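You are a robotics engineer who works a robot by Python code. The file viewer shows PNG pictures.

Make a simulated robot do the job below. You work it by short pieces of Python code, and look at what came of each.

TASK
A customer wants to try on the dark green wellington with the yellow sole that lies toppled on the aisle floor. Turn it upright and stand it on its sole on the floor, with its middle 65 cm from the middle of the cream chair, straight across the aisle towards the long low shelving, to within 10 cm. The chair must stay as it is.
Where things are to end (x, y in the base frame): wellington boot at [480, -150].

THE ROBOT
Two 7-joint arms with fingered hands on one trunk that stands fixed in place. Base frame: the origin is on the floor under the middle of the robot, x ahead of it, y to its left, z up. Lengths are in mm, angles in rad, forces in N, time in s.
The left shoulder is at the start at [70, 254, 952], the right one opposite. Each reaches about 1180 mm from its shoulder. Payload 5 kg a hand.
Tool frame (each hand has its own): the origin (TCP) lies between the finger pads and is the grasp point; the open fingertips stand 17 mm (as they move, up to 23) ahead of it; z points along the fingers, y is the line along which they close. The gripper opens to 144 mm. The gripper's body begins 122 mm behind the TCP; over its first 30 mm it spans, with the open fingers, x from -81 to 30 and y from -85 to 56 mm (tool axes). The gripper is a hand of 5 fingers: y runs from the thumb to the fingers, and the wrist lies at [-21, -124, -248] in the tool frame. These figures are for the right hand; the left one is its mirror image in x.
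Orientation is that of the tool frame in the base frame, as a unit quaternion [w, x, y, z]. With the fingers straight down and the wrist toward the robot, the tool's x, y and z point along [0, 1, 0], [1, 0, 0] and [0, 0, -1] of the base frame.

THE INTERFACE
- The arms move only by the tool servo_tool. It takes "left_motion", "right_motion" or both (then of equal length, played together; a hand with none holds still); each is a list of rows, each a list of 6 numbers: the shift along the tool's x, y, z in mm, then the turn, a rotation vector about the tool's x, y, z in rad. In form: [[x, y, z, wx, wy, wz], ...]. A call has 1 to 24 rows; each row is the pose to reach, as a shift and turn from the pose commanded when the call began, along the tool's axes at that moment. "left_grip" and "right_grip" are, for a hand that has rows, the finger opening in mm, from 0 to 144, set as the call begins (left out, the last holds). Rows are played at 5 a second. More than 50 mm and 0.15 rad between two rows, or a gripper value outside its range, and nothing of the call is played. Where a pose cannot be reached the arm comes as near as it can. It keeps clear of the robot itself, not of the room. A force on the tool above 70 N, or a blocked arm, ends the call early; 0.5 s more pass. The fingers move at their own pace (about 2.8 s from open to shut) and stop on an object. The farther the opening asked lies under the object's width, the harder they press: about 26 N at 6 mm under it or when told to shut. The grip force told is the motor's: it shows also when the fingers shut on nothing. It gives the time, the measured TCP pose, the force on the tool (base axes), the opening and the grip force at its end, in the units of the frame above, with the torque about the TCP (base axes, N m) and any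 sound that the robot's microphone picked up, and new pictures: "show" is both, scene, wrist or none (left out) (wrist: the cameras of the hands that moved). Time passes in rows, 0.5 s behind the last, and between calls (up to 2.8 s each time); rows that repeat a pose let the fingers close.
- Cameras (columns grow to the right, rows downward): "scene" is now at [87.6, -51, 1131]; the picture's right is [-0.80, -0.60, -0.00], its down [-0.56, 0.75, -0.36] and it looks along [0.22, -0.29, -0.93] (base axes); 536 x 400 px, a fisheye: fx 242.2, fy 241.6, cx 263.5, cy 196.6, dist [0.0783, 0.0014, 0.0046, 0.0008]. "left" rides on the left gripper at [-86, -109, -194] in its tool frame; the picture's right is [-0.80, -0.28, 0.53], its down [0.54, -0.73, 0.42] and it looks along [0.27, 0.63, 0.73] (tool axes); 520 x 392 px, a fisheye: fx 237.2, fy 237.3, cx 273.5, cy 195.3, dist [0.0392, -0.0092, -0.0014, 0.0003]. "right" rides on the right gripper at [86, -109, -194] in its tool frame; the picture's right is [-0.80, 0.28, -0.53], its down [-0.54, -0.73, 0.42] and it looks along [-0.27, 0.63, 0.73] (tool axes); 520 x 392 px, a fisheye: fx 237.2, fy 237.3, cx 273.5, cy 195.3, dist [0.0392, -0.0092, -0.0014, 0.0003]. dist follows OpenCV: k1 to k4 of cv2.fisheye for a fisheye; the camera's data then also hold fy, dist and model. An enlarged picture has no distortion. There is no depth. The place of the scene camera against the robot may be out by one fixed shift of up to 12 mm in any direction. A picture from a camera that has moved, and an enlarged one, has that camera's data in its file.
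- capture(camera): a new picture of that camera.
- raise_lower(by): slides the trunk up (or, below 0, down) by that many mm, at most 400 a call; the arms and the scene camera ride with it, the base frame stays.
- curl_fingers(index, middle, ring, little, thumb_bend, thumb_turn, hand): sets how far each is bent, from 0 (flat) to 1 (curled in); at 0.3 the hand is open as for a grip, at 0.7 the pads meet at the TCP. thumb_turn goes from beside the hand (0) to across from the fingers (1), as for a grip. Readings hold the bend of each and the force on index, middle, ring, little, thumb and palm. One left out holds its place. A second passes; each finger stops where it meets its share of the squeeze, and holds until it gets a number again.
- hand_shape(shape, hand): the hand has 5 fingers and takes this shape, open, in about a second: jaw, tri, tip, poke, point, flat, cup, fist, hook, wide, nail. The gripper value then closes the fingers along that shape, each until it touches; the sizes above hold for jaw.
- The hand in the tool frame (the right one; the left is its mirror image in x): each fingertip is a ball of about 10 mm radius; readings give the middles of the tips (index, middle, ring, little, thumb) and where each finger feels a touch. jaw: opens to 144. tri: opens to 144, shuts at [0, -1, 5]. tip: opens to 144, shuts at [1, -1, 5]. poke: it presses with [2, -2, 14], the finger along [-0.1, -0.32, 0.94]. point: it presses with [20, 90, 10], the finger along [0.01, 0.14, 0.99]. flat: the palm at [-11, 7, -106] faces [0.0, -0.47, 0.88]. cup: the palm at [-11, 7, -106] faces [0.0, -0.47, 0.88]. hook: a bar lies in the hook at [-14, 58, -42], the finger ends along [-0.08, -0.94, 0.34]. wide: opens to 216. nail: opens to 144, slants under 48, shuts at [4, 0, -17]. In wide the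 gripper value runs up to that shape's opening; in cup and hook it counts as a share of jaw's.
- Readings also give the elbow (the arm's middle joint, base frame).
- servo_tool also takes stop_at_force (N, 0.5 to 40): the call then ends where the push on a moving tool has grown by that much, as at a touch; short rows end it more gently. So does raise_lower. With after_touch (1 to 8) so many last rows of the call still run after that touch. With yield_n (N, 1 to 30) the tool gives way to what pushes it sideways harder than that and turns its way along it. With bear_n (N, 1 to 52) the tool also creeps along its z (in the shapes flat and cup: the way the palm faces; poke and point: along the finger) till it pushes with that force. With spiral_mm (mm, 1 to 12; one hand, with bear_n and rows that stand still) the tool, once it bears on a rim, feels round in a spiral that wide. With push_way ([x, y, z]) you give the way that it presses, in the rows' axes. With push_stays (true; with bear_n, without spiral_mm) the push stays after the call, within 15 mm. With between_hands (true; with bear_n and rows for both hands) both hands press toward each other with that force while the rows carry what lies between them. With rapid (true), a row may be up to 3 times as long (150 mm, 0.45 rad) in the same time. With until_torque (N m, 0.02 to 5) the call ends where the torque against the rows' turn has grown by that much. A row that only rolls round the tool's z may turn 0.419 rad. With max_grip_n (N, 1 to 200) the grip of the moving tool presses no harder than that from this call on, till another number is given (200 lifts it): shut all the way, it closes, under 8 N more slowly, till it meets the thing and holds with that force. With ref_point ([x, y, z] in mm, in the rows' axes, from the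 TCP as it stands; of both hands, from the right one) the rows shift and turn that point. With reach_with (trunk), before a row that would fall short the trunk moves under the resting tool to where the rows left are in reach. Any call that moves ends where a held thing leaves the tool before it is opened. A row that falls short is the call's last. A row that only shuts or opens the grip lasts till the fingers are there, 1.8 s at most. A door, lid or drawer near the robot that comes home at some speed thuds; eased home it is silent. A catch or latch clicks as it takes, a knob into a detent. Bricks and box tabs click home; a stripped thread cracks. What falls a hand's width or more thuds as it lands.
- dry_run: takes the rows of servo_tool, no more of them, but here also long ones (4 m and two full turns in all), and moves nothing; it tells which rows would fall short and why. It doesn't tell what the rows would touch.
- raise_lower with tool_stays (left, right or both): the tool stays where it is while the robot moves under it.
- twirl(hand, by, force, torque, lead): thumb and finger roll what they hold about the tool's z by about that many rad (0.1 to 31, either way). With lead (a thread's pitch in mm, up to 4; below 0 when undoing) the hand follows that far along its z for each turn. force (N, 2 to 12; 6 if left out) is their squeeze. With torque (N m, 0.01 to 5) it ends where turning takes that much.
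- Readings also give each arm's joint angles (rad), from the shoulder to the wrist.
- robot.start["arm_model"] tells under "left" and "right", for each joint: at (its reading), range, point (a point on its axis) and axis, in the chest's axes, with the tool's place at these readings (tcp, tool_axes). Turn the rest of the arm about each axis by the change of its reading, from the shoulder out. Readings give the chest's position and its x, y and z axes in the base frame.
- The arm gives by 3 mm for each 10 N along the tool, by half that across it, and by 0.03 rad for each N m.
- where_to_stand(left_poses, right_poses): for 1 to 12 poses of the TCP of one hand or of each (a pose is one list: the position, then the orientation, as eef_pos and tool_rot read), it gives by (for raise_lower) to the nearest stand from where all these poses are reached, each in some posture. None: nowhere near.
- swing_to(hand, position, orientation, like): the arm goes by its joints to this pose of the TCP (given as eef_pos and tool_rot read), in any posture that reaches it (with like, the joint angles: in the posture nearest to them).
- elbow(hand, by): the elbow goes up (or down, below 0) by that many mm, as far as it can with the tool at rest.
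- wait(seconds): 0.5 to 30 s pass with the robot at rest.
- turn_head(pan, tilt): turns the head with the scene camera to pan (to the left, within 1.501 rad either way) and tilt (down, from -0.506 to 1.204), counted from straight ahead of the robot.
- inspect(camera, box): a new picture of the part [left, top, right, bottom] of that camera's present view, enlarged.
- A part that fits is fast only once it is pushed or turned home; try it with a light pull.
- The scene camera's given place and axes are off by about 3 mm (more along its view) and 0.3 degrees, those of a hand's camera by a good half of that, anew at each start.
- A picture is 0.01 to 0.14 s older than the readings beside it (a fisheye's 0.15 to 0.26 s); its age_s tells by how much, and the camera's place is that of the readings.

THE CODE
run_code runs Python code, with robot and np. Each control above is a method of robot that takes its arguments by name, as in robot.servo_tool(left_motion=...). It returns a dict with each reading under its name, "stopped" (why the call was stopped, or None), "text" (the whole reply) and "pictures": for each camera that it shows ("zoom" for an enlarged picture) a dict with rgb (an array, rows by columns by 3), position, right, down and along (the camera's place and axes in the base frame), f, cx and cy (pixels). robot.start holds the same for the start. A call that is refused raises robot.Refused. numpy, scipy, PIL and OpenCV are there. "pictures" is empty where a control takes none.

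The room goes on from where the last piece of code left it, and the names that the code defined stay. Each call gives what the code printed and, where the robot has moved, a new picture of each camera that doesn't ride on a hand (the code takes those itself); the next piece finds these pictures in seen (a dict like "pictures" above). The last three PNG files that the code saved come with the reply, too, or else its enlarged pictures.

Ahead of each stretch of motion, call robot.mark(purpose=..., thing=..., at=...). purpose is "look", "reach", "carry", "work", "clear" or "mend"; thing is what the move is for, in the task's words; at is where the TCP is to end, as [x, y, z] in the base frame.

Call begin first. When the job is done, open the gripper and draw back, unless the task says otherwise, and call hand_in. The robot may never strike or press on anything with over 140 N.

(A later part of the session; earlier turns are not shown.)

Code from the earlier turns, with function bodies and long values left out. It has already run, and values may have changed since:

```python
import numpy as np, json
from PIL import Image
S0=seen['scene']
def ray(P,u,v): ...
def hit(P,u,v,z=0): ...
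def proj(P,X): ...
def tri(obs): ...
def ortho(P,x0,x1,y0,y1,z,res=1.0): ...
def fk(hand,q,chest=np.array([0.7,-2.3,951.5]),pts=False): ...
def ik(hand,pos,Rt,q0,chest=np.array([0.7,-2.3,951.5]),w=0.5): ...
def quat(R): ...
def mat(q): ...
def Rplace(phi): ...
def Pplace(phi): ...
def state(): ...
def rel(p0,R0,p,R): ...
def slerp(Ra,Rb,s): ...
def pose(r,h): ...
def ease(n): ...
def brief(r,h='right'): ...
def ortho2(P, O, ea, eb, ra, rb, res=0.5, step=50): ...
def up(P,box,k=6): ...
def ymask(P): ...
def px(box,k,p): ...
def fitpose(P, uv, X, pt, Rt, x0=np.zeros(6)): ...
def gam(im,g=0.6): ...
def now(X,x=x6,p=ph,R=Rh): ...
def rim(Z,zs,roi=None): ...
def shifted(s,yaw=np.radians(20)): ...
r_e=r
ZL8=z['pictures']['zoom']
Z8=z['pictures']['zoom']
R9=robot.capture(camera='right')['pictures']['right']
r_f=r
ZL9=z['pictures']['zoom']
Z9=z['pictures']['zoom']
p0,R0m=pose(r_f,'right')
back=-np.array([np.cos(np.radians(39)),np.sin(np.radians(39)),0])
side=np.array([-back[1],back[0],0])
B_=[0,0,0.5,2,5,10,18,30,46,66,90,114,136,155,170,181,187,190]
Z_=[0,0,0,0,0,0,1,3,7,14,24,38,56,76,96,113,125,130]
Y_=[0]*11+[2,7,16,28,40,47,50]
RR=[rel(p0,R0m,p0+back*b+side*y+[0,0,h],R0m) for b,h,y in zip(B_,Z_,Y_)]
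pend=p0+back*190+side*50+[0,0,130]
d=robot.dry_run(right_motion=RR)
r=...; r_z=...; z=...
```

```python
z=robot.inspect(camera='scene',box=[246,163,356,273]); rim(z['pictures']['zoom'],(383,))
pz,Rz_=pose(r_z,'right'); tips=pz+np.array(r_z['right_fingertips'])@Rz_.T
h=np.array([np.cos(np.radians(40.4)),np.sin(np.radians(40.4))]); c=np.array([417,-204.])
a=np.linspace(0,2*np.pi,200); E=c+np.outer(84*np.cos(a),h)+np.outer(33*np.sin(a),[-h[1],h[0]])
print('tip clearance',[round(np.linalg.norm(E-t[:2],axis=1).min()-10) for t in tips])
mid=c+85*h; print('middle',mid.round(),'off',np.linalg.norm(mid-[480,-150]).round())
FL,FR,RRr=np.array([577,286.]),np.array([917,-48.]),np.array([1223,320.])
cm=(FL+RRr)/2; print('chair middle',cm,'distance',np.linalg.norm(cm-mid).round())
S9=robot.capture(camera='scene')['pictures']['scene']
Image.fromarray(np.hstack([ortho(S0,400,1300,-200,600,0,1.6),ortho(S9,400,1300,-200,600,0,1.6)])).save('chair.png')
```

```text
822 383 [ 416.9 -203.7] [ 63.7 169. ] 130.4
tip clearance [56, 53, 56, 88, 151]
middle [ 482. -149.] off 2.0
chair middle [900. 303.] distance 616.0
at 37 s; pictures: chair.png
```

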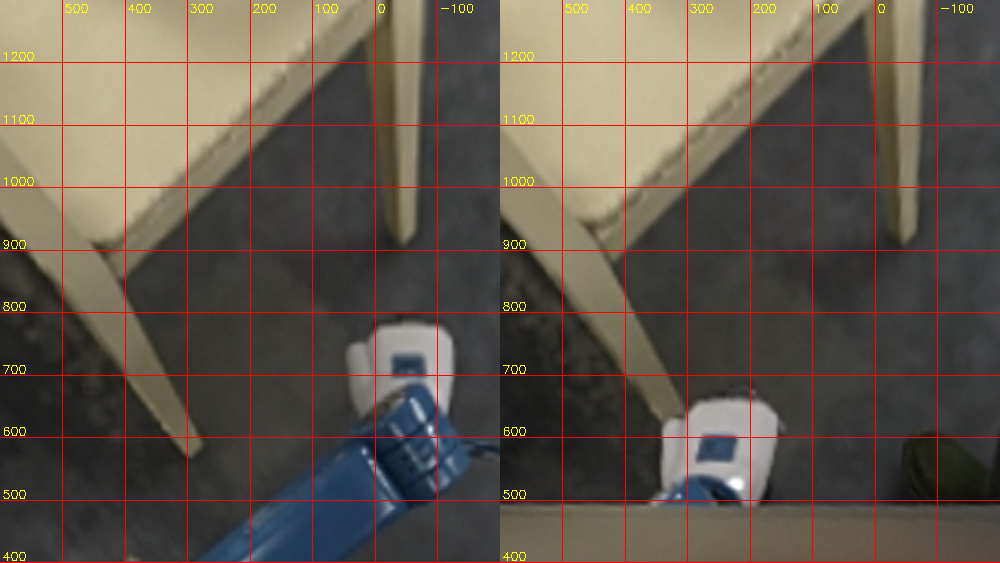

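Request:
hand_in()

```text
Handed in.
```

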